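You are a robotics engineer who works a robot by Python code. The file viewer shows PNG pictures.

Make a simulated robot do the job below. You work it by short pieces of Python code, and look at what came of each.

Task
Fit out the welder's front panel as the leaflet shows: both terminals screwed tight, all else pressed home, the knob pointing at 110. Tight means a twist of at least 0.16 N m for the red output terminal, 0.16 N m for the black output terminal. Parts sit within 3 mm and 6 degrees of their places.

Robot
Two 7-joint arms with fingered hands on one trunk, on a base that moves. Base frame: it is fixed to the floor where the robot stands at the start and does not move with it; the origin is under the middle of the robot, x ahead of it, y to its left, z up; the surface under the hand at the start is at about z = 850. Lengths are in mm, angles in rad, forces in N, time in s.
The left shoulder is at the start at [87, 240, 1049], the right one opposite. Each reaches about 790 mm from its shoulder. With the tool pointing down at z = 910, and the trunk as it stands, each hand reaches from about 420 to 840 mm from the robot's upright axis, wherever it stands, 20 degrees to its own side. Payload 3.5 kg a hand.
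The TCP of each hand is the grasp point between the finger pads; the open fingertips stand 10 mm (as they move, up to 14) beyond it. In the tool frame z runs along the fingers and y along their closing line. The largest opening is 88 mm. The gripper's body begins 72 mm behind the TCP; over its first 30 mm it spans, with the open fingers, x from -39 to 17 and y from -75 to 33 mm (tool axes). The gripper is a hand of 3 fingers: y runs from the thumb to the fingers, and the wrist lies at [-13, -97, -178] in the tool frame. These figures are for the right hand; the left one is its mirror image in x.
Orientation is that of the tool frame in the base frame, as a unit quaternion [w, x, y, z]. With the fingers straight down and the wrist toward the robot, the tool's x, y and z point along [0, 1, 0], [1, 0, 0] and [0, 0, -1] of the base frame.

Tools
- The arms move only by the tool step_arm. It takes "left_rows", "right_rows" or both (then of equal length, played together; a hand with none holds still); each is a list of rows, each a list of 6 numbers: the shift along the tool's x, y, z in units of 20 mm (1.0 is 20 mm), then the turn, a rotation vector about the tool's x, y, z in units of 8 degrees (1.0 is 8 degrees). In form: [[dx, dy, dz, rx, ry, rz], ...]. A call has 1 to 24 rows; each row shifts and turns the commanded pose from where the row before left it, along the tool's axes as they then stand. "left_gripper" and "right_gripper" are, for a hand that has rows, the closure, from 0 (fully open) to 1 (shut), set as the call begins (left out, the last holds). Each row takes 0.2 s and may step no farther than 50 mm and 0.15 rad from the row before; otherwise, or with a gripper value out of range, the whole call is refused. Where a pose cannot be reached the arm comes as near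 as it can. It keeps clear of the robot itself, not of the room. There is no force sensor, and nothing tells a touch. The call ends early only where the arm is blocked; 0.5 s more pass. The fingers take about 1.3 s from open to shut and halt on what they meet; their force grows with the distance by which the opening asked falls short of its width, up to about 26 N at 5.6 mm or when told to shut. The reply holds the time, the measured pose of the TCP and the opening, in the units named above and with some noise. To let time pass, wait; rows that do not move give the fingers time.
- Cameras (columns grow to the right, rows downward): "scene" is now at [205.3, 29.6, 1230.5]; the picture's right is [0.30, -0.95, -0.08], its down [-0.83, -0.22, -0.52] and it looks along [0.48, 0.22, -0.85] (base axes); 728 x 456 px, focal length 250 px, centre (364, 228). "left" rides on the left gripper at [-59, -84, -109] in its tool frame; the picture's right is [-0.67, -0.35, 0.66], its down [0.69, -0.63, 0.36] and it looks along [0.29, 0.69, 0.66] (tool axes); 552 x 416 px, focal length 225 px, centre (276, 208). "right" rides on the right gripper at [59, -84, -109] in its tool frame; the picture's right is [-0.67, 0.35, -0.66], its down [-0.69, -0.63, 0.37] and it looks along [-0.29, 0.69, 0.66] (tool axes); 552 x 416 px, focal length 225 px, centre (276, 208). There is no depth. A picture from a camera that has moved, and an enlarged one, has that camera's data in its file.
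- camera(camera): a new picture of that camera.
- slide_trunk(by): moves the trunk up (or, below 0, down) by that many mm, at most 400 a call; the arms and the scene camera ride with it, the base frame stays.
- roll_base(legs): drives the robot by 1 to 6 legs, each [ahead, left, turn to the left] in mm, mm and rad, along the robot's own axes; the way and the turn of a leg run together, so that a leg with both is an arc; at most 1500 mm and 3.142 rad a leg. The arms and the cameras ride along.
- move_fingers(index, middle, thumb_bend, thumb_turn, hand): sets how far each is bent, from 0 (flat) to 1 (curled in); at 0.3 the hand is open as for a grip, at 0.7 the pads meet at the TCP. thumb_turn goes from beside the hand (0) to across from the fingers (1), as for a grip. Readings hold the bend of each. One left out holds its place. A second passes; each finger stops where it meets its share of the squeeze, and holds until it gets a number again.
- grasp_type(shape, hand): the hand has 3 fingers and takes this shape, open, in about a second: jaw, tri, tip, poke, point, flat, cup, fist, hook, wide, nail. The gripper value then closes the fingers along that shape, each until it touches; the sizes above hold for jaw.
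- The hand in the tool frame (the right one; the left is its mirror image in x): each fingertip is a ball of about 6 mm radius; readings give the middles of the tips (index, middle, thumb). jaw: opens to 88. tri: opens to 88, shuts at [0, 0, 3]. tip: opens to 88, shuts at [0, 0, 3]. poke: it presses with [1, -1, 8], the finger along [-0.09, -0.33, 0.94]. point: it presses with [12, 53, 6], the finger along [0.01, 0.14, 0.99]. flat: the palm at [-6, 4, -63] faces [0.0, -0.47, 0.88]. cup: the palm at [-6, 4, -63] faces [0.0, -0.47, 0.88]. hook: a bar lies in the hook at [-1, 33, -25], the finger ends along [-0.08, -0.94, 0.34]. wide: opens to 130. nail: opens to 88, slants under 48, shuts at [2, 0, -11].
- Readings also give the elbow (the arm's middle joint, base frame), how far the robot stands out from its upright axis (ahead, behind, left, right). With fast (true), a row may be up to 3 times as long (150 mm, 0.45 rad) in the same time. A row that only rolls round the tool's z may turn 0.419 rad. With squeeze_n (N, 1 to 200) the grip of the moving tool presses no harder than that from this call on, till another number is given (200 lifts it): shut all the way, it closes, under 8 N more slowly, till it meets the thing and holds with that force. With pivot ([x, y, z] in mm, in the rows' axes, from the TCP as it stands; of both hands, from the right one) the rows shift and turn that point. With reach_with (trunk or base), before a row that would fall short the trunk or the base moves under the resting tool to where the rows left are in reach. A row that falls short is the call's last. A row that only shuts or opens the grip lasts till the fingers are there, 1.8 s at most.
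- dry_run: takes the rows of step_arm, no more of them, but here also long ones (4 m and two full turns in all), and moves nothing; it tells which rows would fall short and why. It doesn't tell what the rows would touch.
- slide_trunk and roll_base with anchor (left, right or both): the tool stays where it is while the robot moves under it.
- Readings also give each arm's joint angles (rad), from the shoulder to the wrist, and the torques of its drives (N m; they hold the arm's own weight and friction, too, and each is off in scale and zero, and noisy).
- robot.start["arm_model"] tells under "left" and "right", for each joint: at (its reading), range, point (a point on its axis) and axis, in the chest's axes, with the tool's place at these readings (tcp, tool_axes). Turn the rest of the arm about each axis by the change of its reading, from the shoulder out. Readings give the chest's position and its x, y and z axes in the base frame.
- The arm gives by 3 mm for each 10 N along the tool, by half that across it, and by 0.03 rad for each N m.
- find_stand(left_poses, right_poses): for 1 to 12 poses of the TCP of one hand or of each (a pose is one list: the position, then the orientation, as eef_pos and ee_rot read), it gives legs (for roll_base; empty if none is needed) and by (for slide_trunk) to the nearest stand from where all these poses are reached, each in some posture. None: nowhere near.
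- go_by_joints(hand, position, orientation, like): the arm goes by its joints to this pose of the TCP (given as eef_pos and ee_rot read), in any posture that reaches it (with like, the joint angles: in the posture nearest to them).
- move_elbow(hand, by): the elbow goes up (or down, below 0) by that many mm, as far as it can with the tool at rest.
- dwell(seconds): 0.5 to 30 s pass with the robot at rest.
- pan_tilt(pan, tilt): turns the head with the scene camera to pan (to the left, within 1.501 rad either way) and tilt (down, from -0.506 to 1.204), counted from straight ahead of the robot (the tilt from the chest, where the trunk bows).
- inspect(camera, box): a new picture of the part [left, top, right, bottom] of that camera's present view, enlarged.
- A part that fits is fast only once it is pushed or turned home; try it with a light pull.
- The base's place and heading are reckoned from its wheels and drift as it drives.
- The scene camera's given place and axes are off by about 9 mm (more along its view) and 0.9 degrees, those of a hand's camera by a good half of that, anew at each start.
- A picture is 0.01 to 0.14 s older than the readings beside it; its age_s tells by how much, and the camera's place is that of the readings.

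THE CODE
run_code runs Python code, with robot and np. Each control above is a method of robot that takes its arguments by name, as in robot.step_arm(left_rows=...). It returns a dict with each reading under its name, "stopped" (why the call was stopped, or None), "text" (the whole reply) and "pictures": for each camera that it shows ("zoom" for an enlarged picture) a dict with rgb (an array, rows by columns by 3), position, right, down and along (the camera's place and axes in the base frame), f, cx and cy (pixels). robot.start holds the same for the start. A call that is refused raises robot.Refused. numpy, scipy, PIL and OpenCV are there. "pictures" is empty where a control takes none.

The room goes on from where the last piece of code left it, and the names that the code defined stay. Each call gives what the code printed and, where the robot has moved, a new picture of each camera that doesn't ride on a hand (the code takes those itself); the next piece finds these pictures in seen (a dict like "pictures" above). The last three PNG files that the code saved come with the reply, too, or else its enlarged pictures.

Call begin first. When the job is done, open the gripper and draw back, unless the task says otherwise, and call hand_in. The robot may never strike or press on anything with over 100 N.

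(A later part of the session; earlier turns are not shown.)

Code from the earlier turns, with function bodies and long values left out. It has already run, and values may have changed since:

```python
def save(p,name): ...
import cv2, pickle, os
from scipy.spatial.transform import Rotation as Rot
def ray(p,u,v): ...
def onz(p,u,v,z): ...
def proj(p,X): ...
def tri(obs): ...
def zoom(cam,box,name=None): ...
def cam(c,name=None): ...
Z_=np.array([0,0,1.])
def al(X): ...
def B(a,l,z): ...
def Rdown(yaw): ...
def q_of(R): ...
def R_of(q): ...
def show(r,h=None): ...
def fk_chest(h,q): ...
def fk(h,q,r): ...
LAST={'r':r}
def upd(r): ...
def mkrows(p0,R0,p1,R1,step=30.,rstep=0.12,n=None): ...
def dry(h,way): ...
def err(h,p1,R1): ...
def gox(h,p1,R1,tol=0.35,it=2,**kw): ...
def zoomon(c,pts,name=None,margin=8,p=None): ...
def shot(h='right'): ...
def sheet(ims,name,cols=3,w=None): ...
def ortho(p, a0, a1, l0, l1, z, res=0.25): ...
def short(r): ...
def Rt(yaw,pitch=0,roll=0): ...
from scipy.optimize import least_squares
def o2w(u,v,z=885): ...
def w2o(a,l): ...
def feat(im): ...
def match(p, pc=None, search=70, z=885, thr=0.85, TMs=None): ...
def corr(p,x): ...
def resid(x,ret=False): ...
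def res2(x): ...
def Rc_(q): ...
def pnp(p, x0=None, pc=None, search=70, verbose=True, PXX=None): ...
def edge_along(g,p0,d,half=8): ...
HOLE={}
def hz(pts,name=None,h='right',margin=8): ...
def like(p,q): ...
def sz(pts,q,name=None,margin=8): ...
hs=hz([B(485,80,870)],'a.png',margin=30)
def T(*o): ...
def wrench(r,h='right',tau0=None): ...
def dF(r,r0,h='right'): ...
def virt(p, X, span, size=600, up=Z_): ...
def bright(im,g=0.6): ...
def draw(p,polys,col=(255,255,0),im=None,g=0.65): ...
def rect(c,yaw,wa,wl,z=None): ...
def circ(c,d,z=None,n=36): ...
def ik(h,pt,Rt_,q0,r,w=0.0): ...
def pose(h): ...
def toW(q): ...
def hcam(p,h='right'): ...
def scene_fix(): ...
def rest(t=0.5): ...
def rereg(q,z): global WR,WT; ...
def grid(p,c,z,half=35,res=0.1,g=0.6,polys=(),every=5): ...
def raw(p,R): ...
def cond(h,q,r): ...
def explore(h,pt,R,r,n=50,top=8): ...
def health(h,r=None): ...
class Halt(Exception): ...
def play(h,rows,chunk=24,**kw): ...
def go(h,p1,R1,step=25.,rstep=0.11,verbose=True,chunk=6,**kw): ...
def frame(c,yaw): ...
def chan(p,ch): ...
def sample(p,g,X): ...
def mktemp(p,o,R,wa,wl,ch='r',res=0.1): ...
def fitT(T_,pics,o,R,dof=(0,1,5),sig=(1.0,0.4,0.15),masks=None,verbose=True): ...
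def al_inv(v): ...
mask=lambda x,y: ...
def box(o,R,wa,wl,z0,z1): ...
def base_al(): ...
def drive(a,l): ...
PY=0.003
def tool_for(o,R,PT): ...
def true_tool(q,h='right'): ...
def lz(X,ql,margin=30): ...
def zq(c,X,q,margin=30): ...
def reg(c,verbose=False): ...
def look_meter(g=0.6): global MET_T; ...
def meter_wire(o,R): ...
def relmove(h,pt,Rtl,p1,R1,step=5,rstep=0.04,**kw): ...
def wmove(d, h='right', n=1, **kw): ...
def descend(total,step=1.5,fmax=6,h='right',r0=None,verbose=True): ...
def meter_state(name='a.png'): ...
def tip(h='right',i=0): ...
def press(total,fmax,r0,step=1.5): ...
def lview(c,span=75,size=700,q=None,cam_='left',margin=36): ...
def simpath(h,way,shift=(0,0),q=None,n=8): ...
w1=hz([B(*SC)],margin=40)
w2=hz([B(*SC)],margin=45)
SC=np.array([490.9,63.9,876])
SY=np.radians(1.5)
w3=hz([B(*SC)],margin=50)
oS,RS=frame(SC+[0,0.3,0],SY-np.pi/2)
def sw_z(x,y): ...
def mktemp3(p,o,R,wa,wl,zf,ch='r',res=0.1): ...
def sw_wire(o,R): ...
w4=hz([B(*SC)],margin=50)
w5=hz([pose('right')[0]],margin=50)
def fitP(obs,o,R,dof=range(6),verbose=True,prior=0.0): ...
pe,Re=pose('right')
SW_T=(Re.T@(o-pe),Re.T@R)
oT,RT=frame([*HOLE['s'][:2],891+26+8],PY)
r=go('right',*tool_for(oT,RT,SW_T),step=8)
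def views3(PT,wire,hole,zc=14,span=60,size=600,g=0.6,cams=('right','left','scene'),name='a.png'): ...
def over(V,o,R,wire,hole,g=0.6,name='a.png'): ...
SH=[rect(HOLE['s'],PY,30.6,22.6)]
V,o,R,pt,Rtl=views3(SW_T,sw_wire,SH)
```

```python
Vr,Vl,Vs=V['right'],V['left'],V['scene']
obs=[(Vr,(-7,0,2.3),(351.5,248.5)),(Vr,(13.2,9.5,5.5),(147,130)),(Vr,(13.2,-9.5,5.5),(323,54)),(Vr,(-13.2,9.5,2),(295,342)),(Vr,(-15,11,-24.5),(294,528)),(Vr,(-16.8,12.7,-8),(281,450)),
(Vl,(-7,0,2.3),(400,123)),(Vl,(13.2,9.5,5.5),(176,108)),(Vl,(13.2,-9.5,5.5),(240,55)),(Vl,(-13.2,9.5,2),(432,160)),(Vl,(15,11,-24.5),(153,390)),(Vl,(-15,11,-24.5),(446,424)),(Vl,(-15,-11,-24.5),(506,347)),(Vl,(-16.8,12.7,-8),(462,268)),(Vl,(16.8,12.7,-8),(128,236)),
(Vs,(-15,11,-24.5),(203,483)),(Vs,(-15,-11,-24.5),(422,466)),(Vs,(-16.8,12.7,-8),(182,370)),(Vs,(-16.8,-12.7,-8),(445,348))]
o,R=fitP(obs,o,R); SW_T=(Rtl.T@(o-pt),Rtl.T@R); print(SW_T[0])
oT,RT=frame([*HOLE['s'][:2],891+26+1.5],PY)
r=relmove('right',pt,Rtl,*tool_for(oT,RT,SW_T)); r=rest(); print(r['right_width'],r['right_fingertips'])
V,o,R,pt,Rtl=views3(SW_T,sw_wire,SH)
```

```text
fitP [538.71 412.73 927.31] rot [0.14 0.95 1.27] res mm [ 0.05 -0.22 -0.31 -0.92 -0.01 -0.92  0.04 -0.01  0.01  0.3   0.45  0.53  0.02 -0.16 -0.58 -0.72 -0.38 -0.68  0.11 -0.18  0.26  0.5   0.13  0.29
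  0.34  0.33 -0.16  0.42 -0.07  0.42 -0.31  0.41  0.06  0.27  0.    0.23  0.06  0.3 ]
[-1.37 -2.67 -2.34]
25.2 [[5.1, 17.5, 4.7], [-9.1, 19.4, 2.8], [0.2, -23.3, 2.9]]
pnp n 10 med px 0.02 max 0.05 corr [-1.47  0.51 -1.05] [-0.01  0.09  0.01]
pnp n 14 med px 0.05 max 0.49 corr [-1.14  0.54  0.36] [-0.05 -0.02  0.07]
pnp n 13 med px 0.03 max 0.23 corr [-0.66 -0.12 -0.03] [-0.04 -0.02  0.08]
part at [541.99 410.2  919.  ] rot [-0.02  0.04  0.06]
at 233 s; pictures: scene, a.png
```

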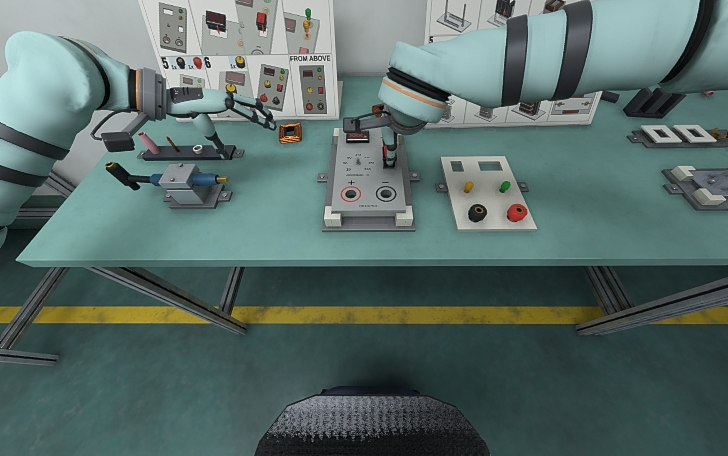

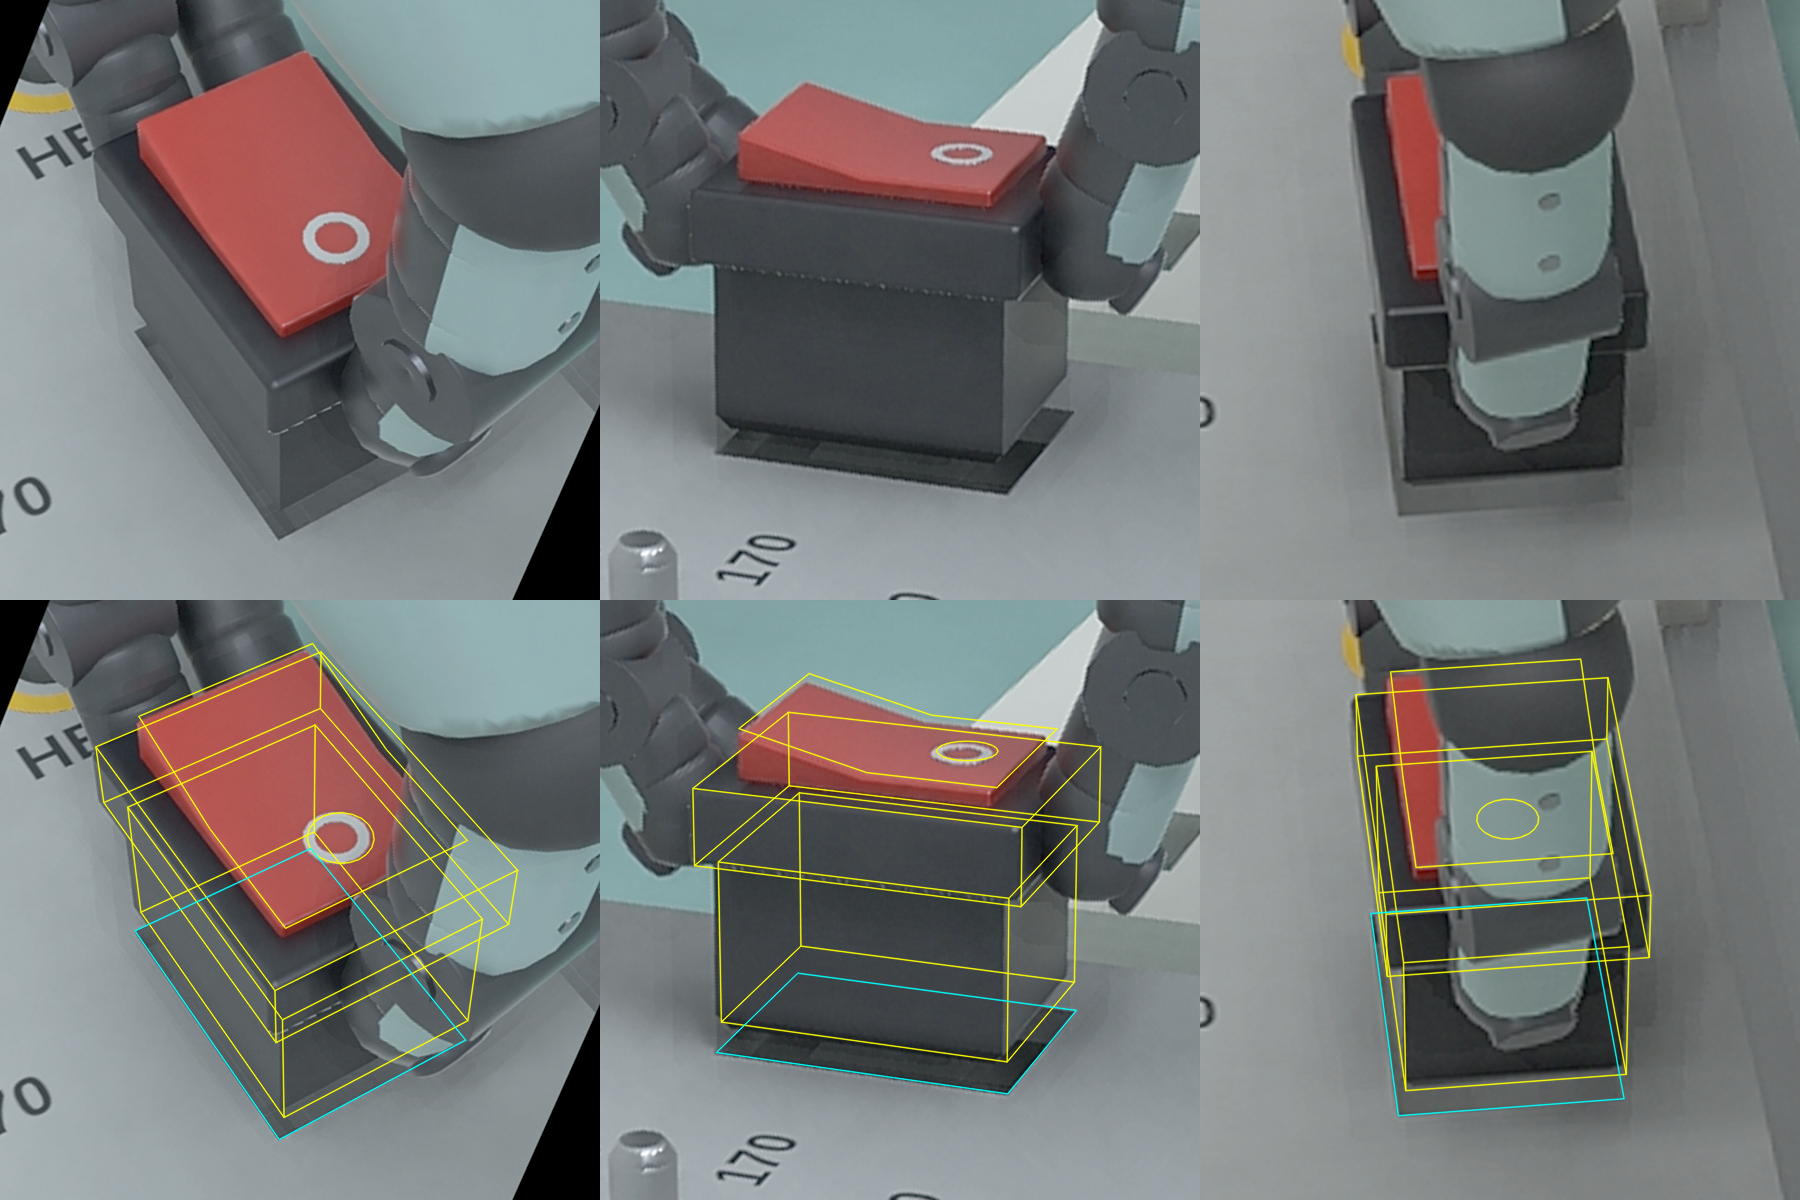

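```python
r=play('right',[[0.4/20,-0.3/20,0.5/20,0,0,0.8/8]])
r,r0=descend(19,r0=r,fmax=5)
rest(); V,o,R,pt,Rtl=views3(SW_T,sw_wire,SH,cams=('left','scene'))
```

```text
d 1.5 moved 1.3 [545.17 412.41 914.7 ] F [-0.67 -0.44  0.86] w 25.2
d 3.0 moved 2.7 [545.13 411.18 913.3 ] F [-0.05 -0.14  0.3 ] w 25.2
d 4.5 moved 4.6 [545.44 411.51 911.4 ] F [-0.91 -0.92  1.22] w 25.2
d 6.0 moved 4.8 [544.86 412.4  911.2 ] F [ 0.87 -0.28 -1.14] w 25.2
d 7.5 moved 7.7 [544.71 412.23 908.3 ] F [-0.23 -0.49  0.42] w 25.2
d 9.0 moved 8.3 [543.8  413.43 907.7 ] F [-0.8  -1.03  1.07] w 25.9
d 10.5 moved 9.3 [544.43 412.   906.7 ] F [-0.26 -0.61  0.63] w 26.2
d 12.0 moved 11.5 [545.3  411.02 904.5 ] F [-0.2  -0.63  0.89] w 26.3
d 13.5 moved 12.5 [545.96 411.15 903.5 ] F [-0.54 -0.64  0.85] w 26.3
d 15.0 moved 14.0 [544.16 412.49 902.  ] F [-0.05 -1.2   0.31] w 26.3
d 16.5 moved 15.4 [545.49 410.24 900.6 ] F [ 0.34 -0.15  2.29] w 26.3
d 18.0 moved 15.4 [545.67 410.5  900.6 ] F [-0.6  -0.56  4.82] w 26.1
d 19.0 moved 15.5 [545.07 410.57 900.5 ] F [2.46 0.48 7.69] w 26.2
pnp n 10 med px 0.02 max 0.04 corr [-1.48 -0.38 -0.62] [-0.04  0.07  0.04]
pnp n 14 med px 0.04 max 0.44 corr [-0.99  0.12  0.86] [-0.03 -0.03  0.08]
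pnp n 13 med px 0.02 max 0.25 corr [ 0.06 -0.11 -0.05] [-0.03 -0.03  0.09]
part at [541.39 410.87 902.27] rot [ 0.51  0.28 -0.85]
at 241 s; pictures: scene, a.png
```

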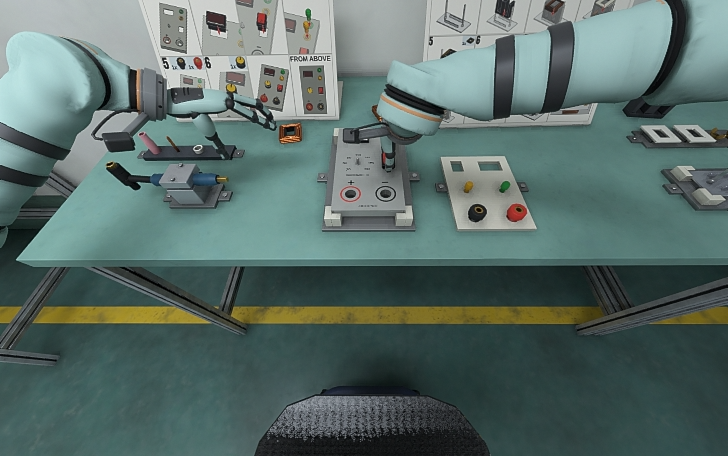

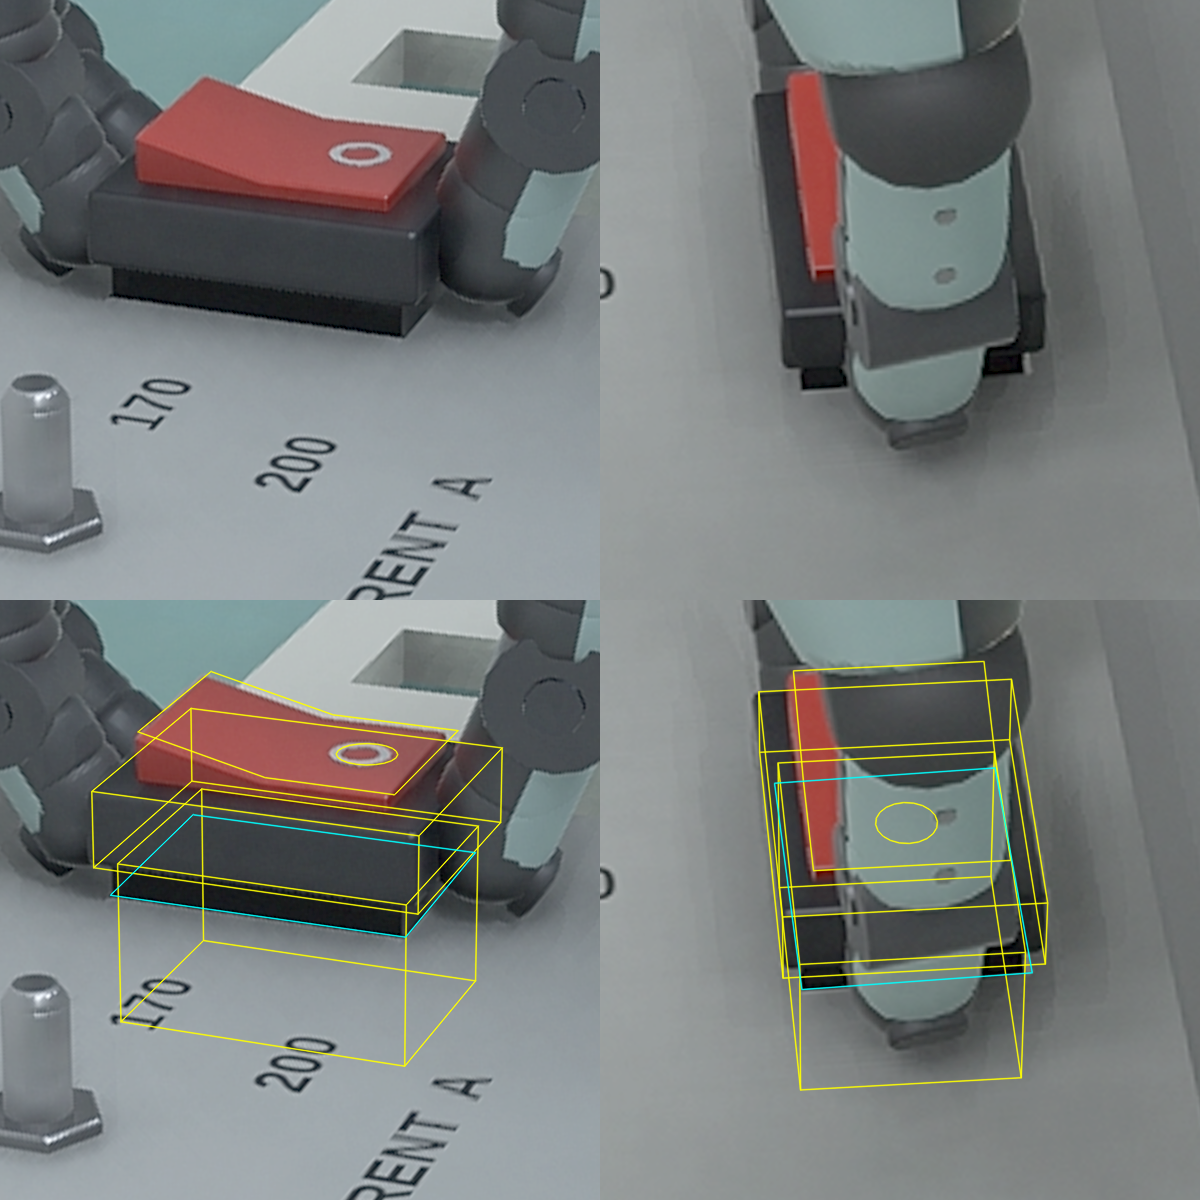

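```python
r=wmove([0,0,3],n=2)
r=play('right',[[0]*6],grip=0.47); print(r['right_width'])
r=wmove([0,0,45],n=3)
r=upd(robot.grasp_type(shape='poke',hand='right')); rest(1.0)
c=B(*HOLE['s'])+6*Z_
ims=[bright(lview(c,60,600,margin=28)['rgb'])]
def poke_at(a,l,ztop,fmax=24,total=22,yaw=0):
    Rp=Rt(yaw); tp=np.array(LAST['r']['right_fingertips'][0])
    r=gox('right',B(a,l,ztop+6+12)-Rp@tp,Rp,step=10); rest()
    tp=np.array(LAST['r']['right_fingertips'][0])
    pt,Rtl=true_tool(reg('right')); t=al(pt+Rtl@tp); print('tip true',t,tp)
    r=wmove([a-t[0],l-t[1],ztop+6+4-t[2]],n=2); r=wmove([0,0,-1]); r0=r
    return press(total,fmax,r0)
d=poke_at(HOLE['s'][0]-5,HOLE['s'][1],901.5)
rest(); ims.append(bright(lview(c,60,600,margin=28)['rgb']))
r=wmove([0,0,12],n=3); r=wmove([0,0,35],n=2); rest()
ims.append(bright(lview(c,60,600,margin=28)['rgb'])); sheet(ims,'a.png')
```

```text
45.1
go [538.24 407.42 922.4 ] err [ 0.91 -1.02 -0.5 ] [0.25 0.05 0.22] w 0.0 t 249.1
tip true [537.43 409.8  919.57] [ 2.3 -0.4  3.4]
d 1.5 tip [538.04 411.55 909.31] tcp z 912.6999999999999 F [-0.58 -0.33  0.65] [2.3, -0.4, 3.4]
d 3.0 tip [537.77 410.59 907.21] tcp z 910.5999999999999 F [ 0.16  0.79 -0.54] [2.3, -0.4, 3.4]
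d 4.5 tip [538.   411.04 906.91] tcp z 910.2999999999998 F [0.88 0.06 1.57] [2.3, -0.4, 3.4]
d 6.0 tip [538.72 411.01 907.71] tcp z 910.1999999999999 F [-0.   -0.58  4.39] [2.2, 0.2, 2.5]
d 7.5 tip [537.85 411.12 907.91] tcp z 910.1999999999999 F [ 2.27 -0.17  7.09] [2.3, -1.0, 2.3]
d 9.0 tip [539.07 411.21 907.52] tcp z 910.2999999999998 F [ 1.25 -1.07 12.35] [2.3, 0.5, 2.8]
d 10.5 tip [538.04 411.28 908.81] tcp z 909.7999999999998 F [ 0.33 -1.54 14.04] [2.5, -0.9, 1.0]
d 12.0 tip [538.48 411.06 909.21] tcp z 910.2999999999998 F [ 2.47 -2.68 15.07] [2.1, -0.2, 1.1]
d 13.5 tip [538.45 410.29 908.51] tcp z 910.0999999999999 F [ 1.45 -2.15 20.82] [1.5, -0.5, 1.6]
d 15.0 tip [538.35 410.32 908.61] tcp z 910.1999999999999 F [ 0.62 -1.91 22.12] [1.5, -0.5, 1.6]
d 16.5 tip [538.49 410.9  909.02] tcp z 910.5999999999999 F [ 3.46 -3.57 25.22] [1.9, -0.1, 1.6]
at 260 s; pictures: scene, a.png
```

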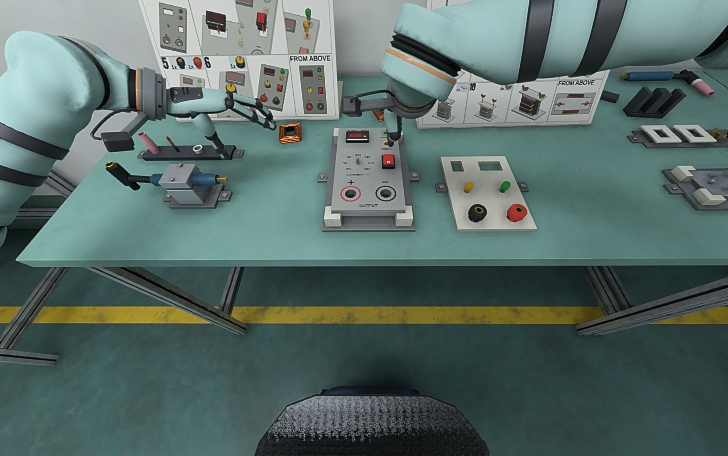

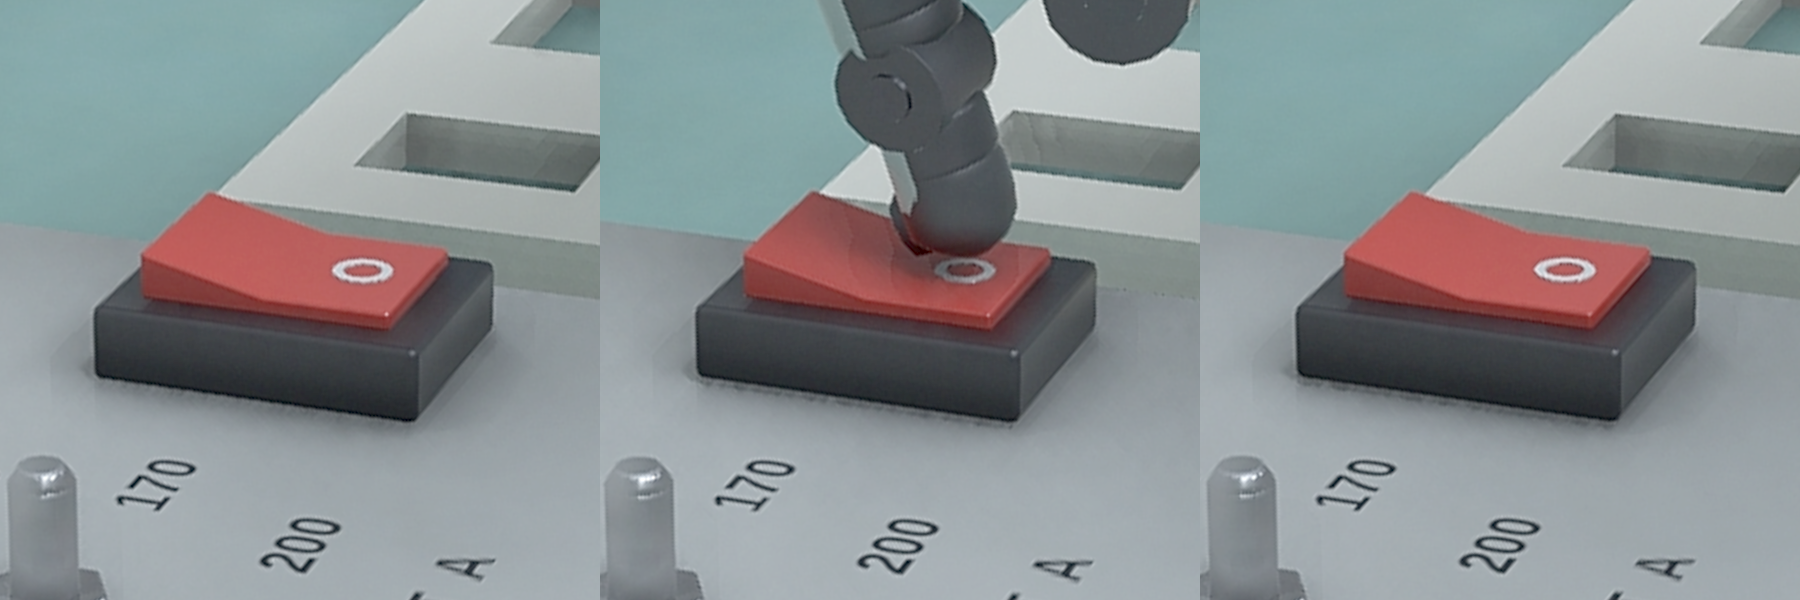

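```python
def pulltest(a,l,ztcp,c,open_=0.45,sq=1.5,lift=3.5,span=60,yaw=0):
    if LAST['r']['right_shape']!='jaw': upd(robot.grasp_type(shape='jaw',hand='right'))
    r=play('right',[[0]*6],grip=open_,squeeze_n=10)
    r=gox('right',B(a,l,ztcp+20),Rt(yaw),step=10); rest()
    t=al(true_tool(reg('right'))[0]); r=wmove([a-t[0],l-t[1],ztcp-t[2]],n=4)
    r=play('right',[[0]*6],grip=1.0,squeeze_n=sq); r=rest(2.0); print(r['right_width'],r['right_fingertips'])
    q=reg('left',True); ims=[bright(lview(c,span,600,q=q,margin=28)['rgb'])]; r0=r
    for i in range(2):
        r=wmove([0,0,lift/2]); print(al(pose('right')[0]),dF(r,r0),r['right_width'])
    rest(); q=reg('left',True); ims.append(bright(lview(c,span,600,q=q,margin=28)['rgb']))
    r=wmove([0,0,-lift],n=2); rest()
    r=play('right',[[0]*6],grip=open_,squeeze_n=10)
    r=wmove([0,0,60],n=4); rest()
    q=reg('left',True); ims.append(bright(lview(c,span,600,q=q,margin=28)['rgb'])); sheet(ims,'a.png')
pulltest(HOLE['s'][0]+0.3,HOLE['s'][1]+1.3,901,c)
```

```text
go [542.06 410.6  922.8 ] err [-0.17 -1.44  1.8 ] [ 0.16 -0.02 -0.2 ] w 48.6 t 264.5
31.4 [[4.6, 20.4, 2.7], [-10.1, 21.3, 3.6], [0.8, -24.0, 2.1]]
pnp n 14 med px 0.06 max 0.53 corr [-0.63 -1.37  1.04] [-0.17 -0.06  0.08]
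[543.31 410.97 901.4 ] [ 0.04  0.32 -2.03] 31.4
[544.04 410.24 904.6 ] [-0.92 -0.07  0.68] 30.5
pnp n 14 med px 0.05 max 0.50 corr [-0.61 -1.23  1.04] [-0.15 -0.06  0.08]
pnp n 16 med px 0.06 max 0.55 corr [-0.34 -1.05  0.82] [-0.16 -0.06  0.08]
at 275 s; pictures: scene, a.png
```

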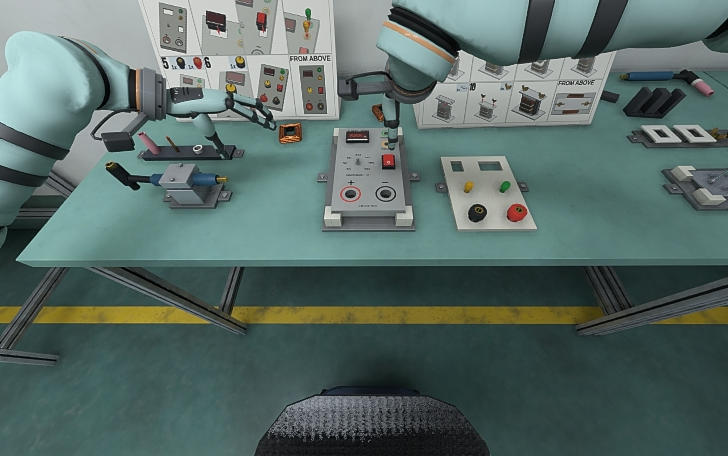

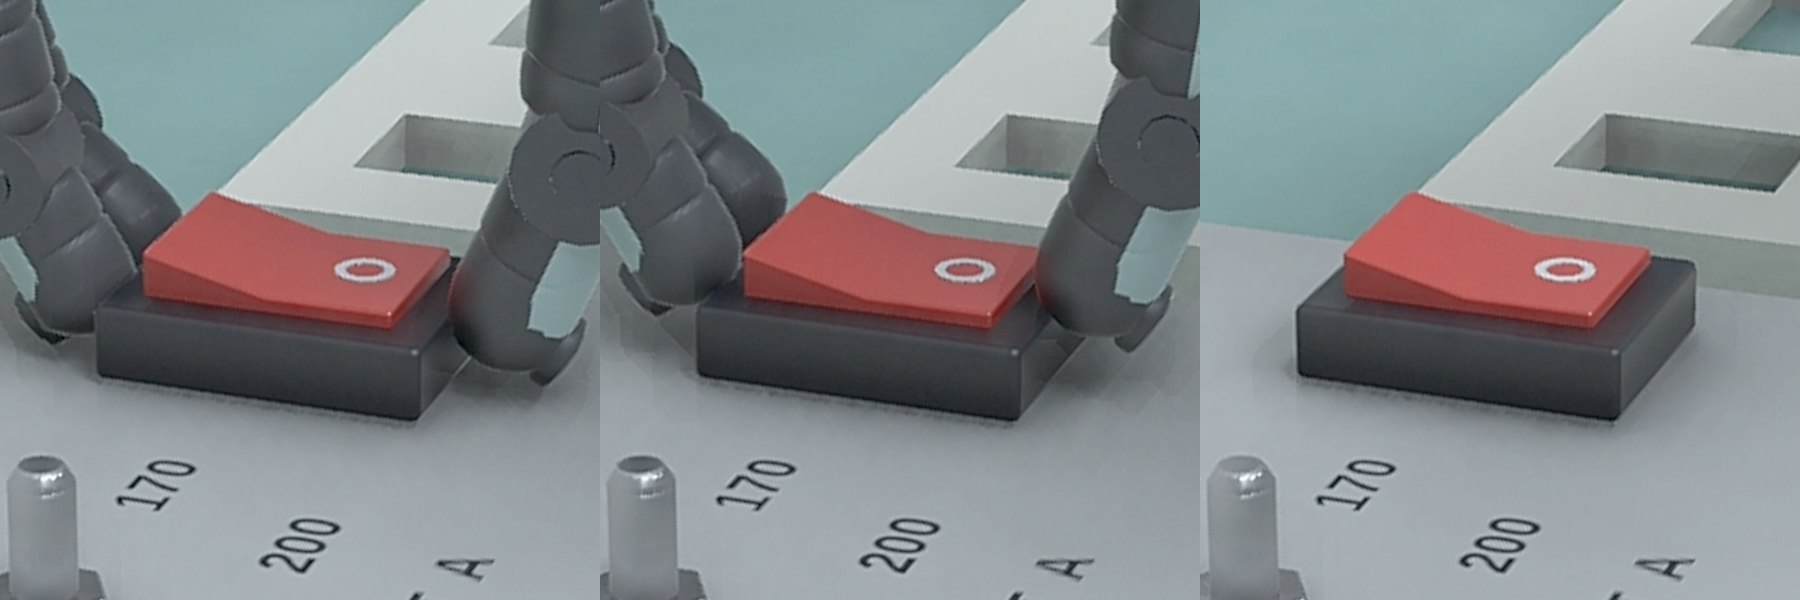

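```python
r=go('right',B(500,300,990),Rt(-0.5))
r=upd(robot.grasp_type(shape='tri',hand='right'))
for g in (0.4,0.55,0.65,0.75,0.82):
    r=play('right',[[0]*6],grip=g); print(g,r['right_width'],r['right_fingertips'],r['right_bend'])
r=play('right',[[0]*6],grip=0.3)
TRAY=[B(420,270,870),B(420,160,870),B(520,160,870),B(520,270,870)]
r=go('right',B(470,190,960),Rt(-0.5)); rest()
t1=hz(TRAY,'a.png')
r=go('right',B(470,160,960),Rt(-1.5)); rest()
t2=hz(TRAY,'b.png')
qs=reg('scene',True); t3=sz(TRAY,qs,'c.png',margin=12)
```

```text
go [499.98 302.17 988.3 ] err [-0.02  2.17 -1.7 ] [0.  0.  0.1] w 48.0 t 276.9 cond 0.43 margin 0.56 roll: [5.411, -1.047]
0.4 53.7 [[6.7, 32.2, 2.9], [-8.4, 33.3, 3.3], [-0.1, -33.3, 2.5]] [0.46, 0.46, 0.45, 0.99]
0.55 39.0 [[7.1, 25.9, 3.0], [-7.2, 24.0, 2.5], [0.3, -25.9, 3.2]] [0.52, 0.52, 0.53, 1.0]
0.65 29.7 [[6.5, 20.6, 2.7], [-6.7, 21.2, 2.9], [0.1, -19.6, 2.1]] [0.56, 0.56, 0.58, 1.0]
0.75 20.8 [[6.9, 13.6, 1.5], [-7.4, 14.1, 1.7], [0.9, -11.0, 0.9]] [0.63, 0.64, 0.62, 1.0]
0.82 15.5 [[7.4, 14.2, 3.5], [-7.7, 12.8, 2.5], [0.1, -12.0, 2.3]] [0.62, 0.63, 0.64, 1.0]
go [468.97 186.96 959.2 ] err [-1.03 -3.04 -0.8 ] [-0.11 -0.04  0.17] w 60.5 t 286.4 cond 0.43 margin 0.32 roll: [5.585, -0.873]
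go [470.97 160.4  961.7 ] err [0.97 0.4  1.7 ] [ 0.37  0.19 -0.24] w 60.5 t 289.8 cond 0.44 margin 0.59 roll: [4.189, -1.92]
pnp n 17 med px 0.03 max 0.23 corr [-0.12  0.01 -0.26] [-0.02 -0.   -0.01]
at 290 s; pictures: scene, a.png, b.png, c.png
```

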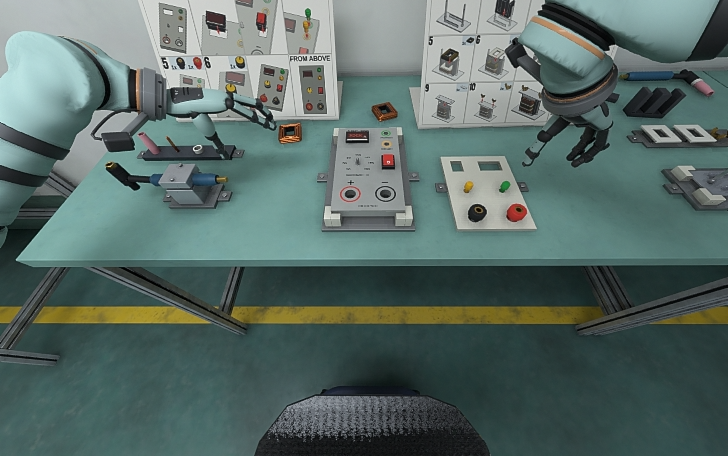

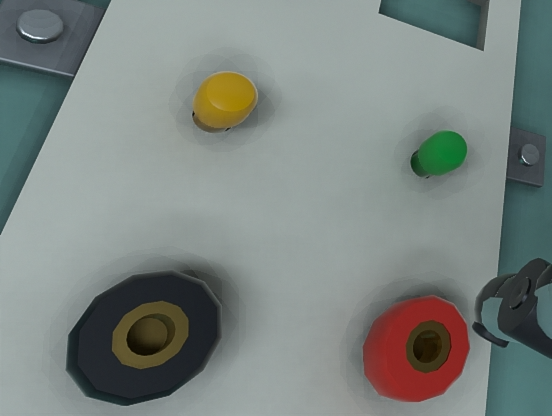

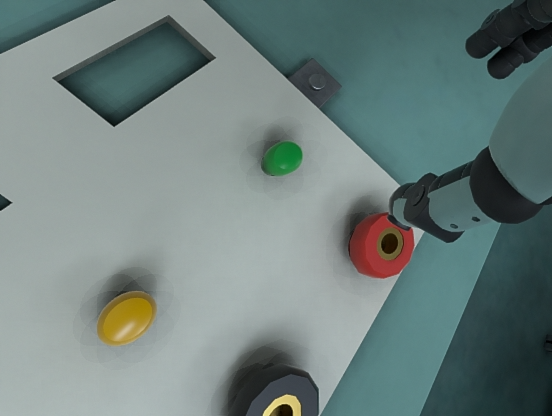

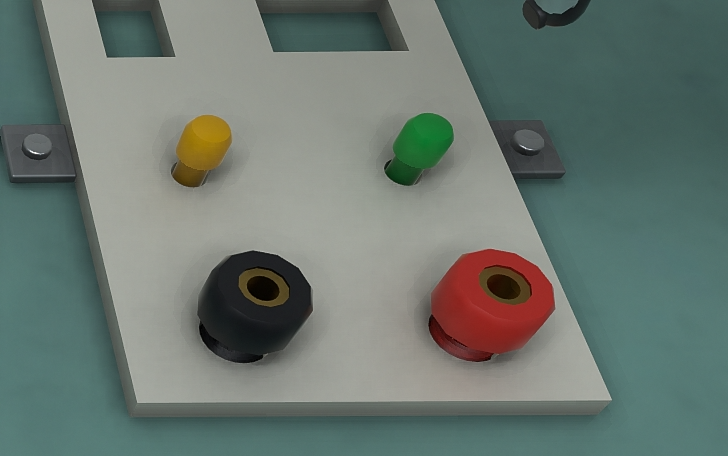

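```python
for n,a,b,c in [('yel',(228,91),(124,322),(211,129)),('grn',(451,148),(286,156),(431,127)),('blk',(150,334),None,(263,287)),('red',(429,346),(390,243),(504,285)),('tray corner',(484,50),(215,58),(409,51)),('tray corner2',(379,12),(114,126),(273,52))]:
    o=[(p,*x) for p,x in zip((t1,t2,t3),(a,b,c)) if x]; print(n,*T(*o))
ql=reg('left'); 
ims=[bright(virt(zq('left',X,ql,15),X,110,700)['rgb']) for X in (B(490,235,872),B(430,235,872))]
sheet(ims,'a.png')
```

```text
yel [497.35 256.3  881.23] [0.56 0.43 0.44]
grn [497.97 186.23 880.71] [0.84 0.38 0.53]
blk [432.23 256.   884.37] [0.17 0.17]
red [433.14 185.63 883.64] [0.52 0.38 0.35]
tray corner [553.74 167.91 860.02] [0.27 0.11 0.18]
tray corner2 [553.8  214.38 859.52] [0.41 0.47 0.42]
at 290 s; pictures: a.png
```

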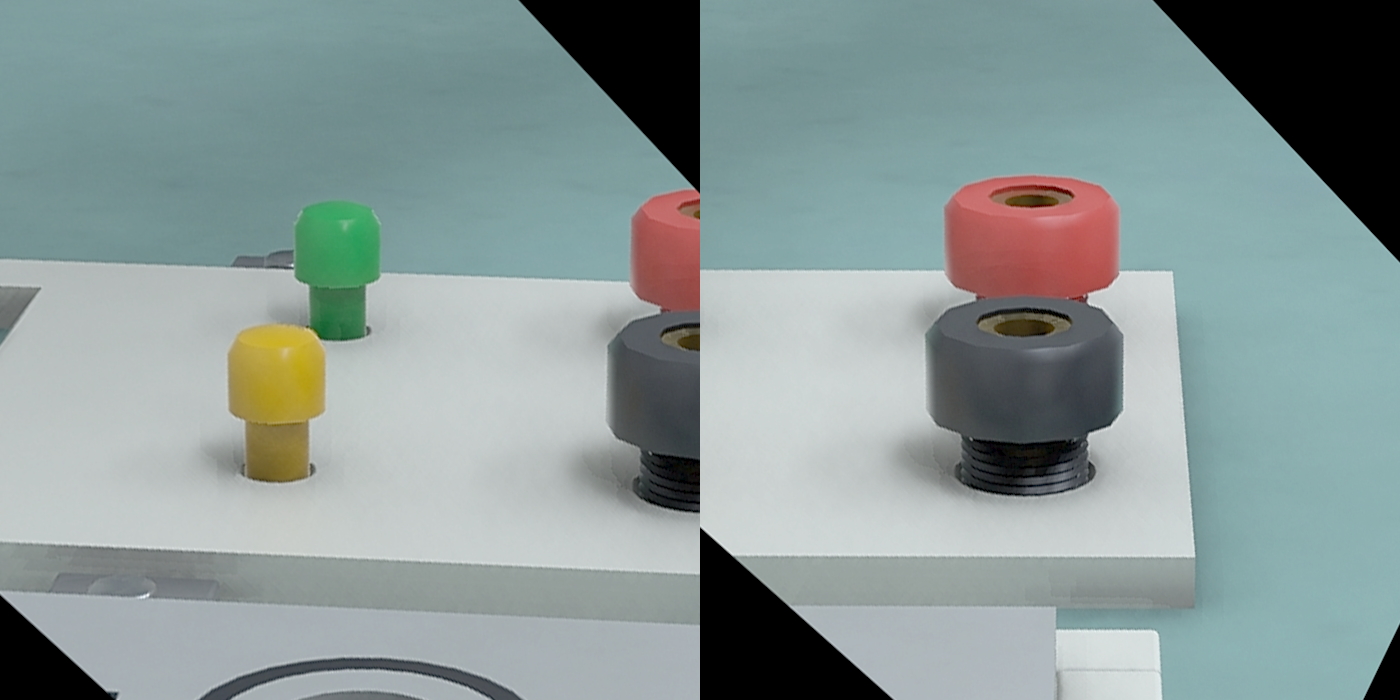

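```python
def revolve(o,R,prof,n=36):
    return [[o+R@np.array([d/2*np.cos(t),d/2*np.sin(t),z]) for t in np.linspace(0,2*np.pi,n,endpoint=False)] for z,d in prof]
def lamp_wire(o,R): return revolve(o,R,[(0,11),(-2,15),(-12,15),(-12,9.8),(-30,9.8)])+[[o,o-31*R[:,2]]]
YC=np.array([497.4,256.2,881]); GC=np.array([497.9,186.2,881])
LYAW=-0.8
def at_tool(X,R,off): return X-R@np.array(off,float)
r=go('right',B(497,256,940),Rt(LYAW),grip=0.55)
r=gox('right',at_tool(B(YC[0],YC[1],897),Rt(LYAW),[0,1,0]),Rt(LYAW),step=10); rest()
def traylook(C,wire,span=50,name='a.png'):
    X=B(*C)-8*Z_; V={}
    V['right']=virt(hz([X],margin=40),X,span,500)
    for c in ('left','scene'): V[c]=virt(zq(c,X,reg(c),18),X,span,500)
    ims=[draw(w,wire(B(*C),frame([0,0,0],0)[1])) for w in V.values()]
    pe,Re=pose('right')
    for w,im in zip(V.values(),ims):
        for t in LAST['r']['right_fingertips']:
            P=pe+Re@np.array(t); u,v=proj(w,P); cv2.circle(im,(int(u),int(v)),int(6*w['f']/((P-w['position'])@w['along'])),(0,255,255),1)
    sheet(ims,name); return V
V=traylook(YC,lamp_wire,60)
```

```text
go [496.66 258.72 940.6 ] err [-0.34  2.72  0.6 ] [-0.44 -0.11  0.11] w 39.1 t 292.4 cond 0.45 margin 0.52 roll: [5.061, -1.396]
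go [496.61 255.62 896.7 ] err [-0.09 -1.3  -0.3 ] [ 0.25 -0.06 -0.46] w 39.1 t 294.9
at 295 s; pictures: scene, a.png
```

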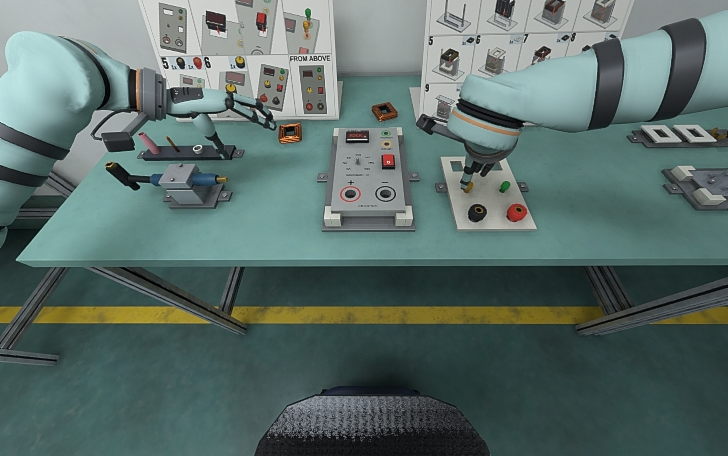

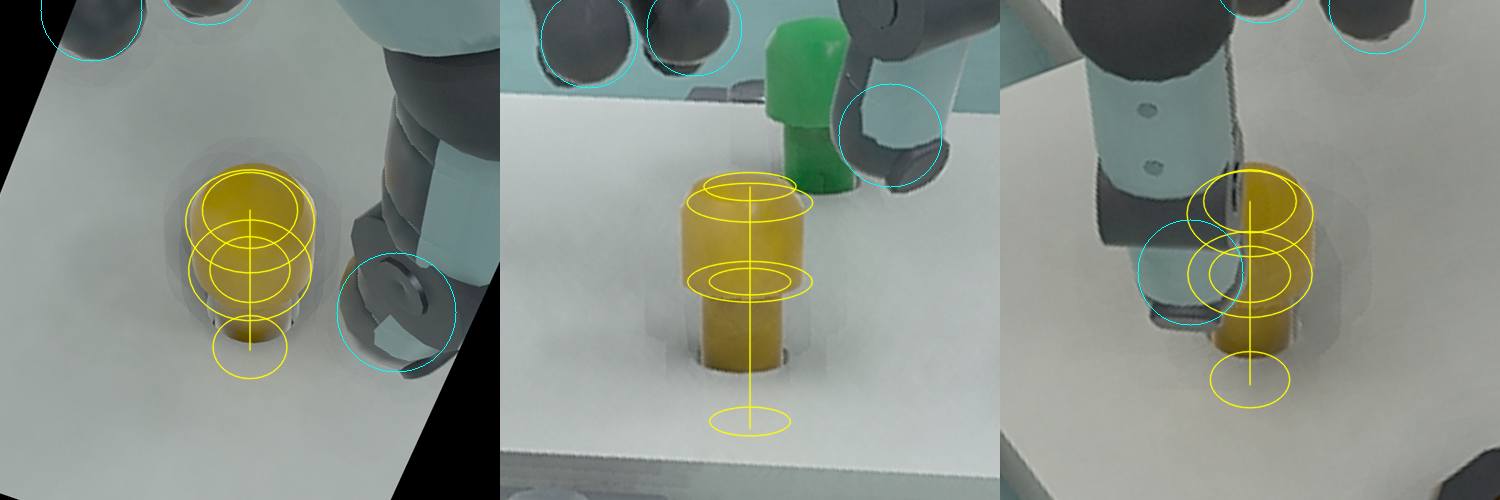

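```python
r=wmove([0.7,0.9,878.5-pose('right')[0][2]],n=4)
r=play('right',[[0]*6],grip=1.0,squeeze_n=10); r=rest(); print(r['right_width'],r['right_fingertips'],al(pose('right')[0]))
V=traylook(YC+[0.9,-0.2,0],lamp_wire,60)
r=wmove([0,0,16],n=4); r=wmove([0,0,45],n=3); r=rest(); print(r['right_width'],r['right_fingertips'],al(pose('right')[0]))
pe,Re=pose('right'); V=traylook(al(pe+Re@np.array([0,1,-2.5])),lamp_wire,70,'b.png')
```

```text
5.4 [[8.0, 7.8, 3.1], [-7.6, 8.2, 3.1], [-0.1, -10.7, 2.9]] [495.69 257.13 879.8 ]
5.4 [[8.0, 7.8, 3.1], [-7.6, 8.2, 3.1], [-0.1, -10.7, 2.9]] [496.72 258.19 940.1 ]
at 302 s; pictures: scene, a.png, b.png
```

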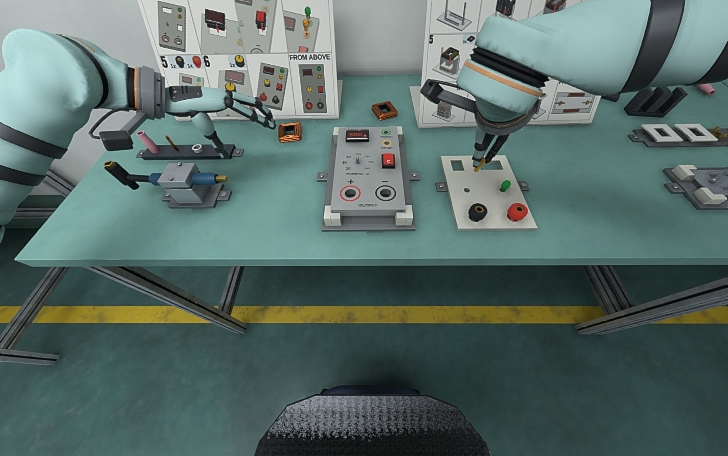

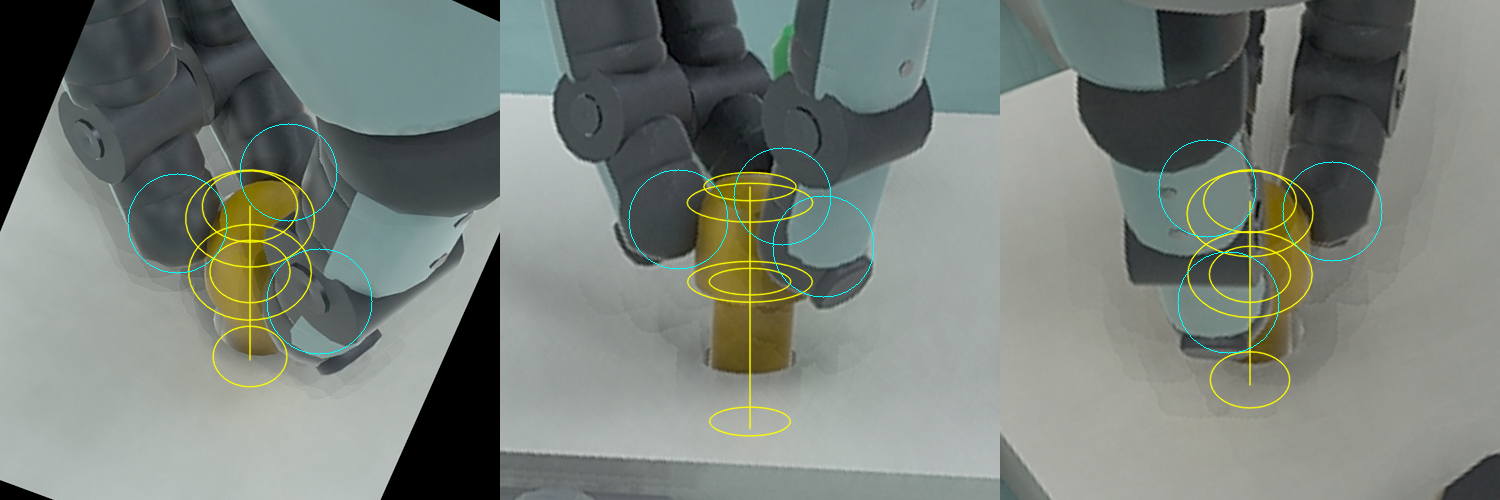

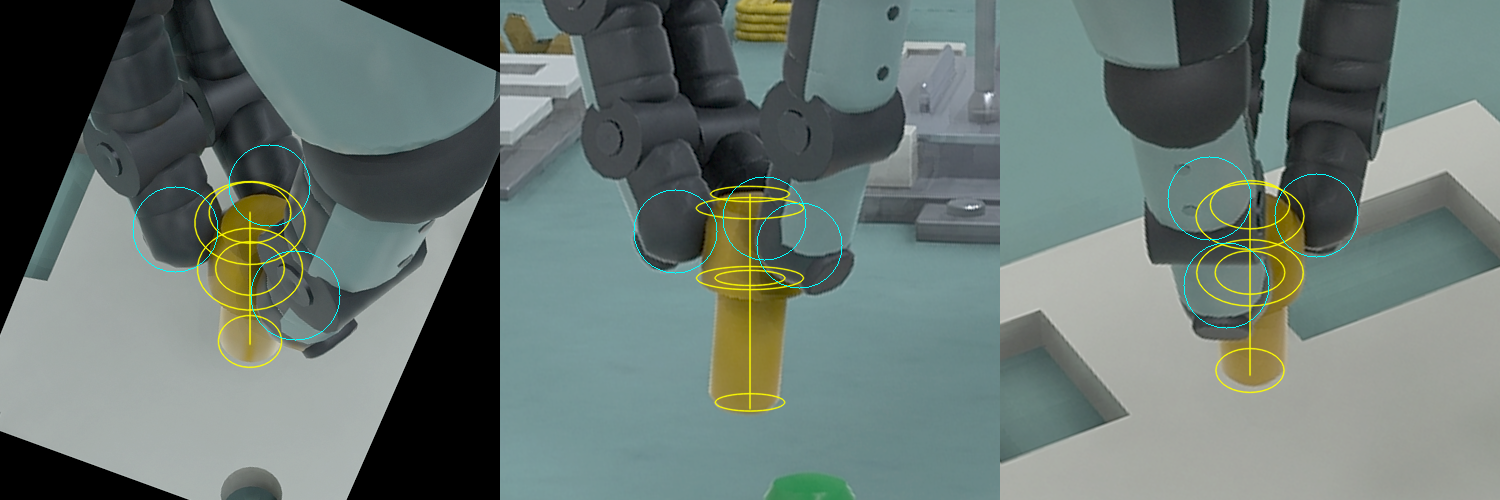

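```python
def lamp_wire(o,R): return revolve(o,R,[(0,11),(-2,14.6),(-13.5,14.6),(-13.5,9.8),(-30,9.8),(-31,8)])+[[o,o-31*R[:,2]]]
pe,Re=pose('right'); L_T=(np.array([-0.5,0.5,-2]),Re.T@frame([0,0,0],0)[1])
oT,RT=frame([*HOLE['y'][:2],891+31+40],0)
r=go('right',B(540,340,975),Rt(LYAW))
r=go('right',*tool_for(oT,RT,L_T))
r=go('left',B(590,660,960),Rt(-1.15,-0.35))
oT,RT=frame([*HOLE['y'][:2],891+31+8],0)
r=go('right',*tool_for(oT,RT,L_T),step=8); rest()
YH=[circ(HOLE['y'],10.4)]
V,o,R,pt,Rtl=views3(L_T,lamp_wire,YH,zc=22,span=55)
```

```text
go [539.28 338.71 973.8 ] err [-0.72 -1.29 -1.2 ] [-0.36  0.03 -0.04] w 6.5 t 303.1 cond 0.39 margin 0.60 roll: [1.571, -1.396]
go [601.49 413.02 959.4 ] err [-0.39  1.36 -0.6 ] [ 0.28 -0.17  0.26] w 6.2 t 304.5 cond 0.27 margin 0.65 roll: [0.524, -1.396]
go [589.41 658.5  960.1 ] err [-0.59 -1.5   0.1 ] [-0.17  0.03 -0.08] w 87.9 t 305.6 cond 0.32 margin 0.58 roll: [1.047, -2.967]
go [603.06 409.77 930.3 ] err [ 1.18 -1.89  2.3 ] [-0.33 -0.08 -0.  ] w 6.6 t 307.1 cond 0.28 margin 0.62 roll: [0.524, -1.396]
pnp n 8 med px 0.07 max 0.19 corr [-0.3   1.57 -1.  ] [ 0.18 -0.19  0.14]
pnp n 15 med px 0.04 max 0.62 corr [-0.86 -0.22 -0.34] [-0.19 -0.02  0.01]
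pnp n 15 med px 0.05 max 0.24 corr [-0.11  0.11 -0.18] [-0.02 -0.01 -0.01]
part at [602.66 410.4  931.26] rot [-0.2  -0.32  0.16]
at 308 s; pictures: scene, a.png
```

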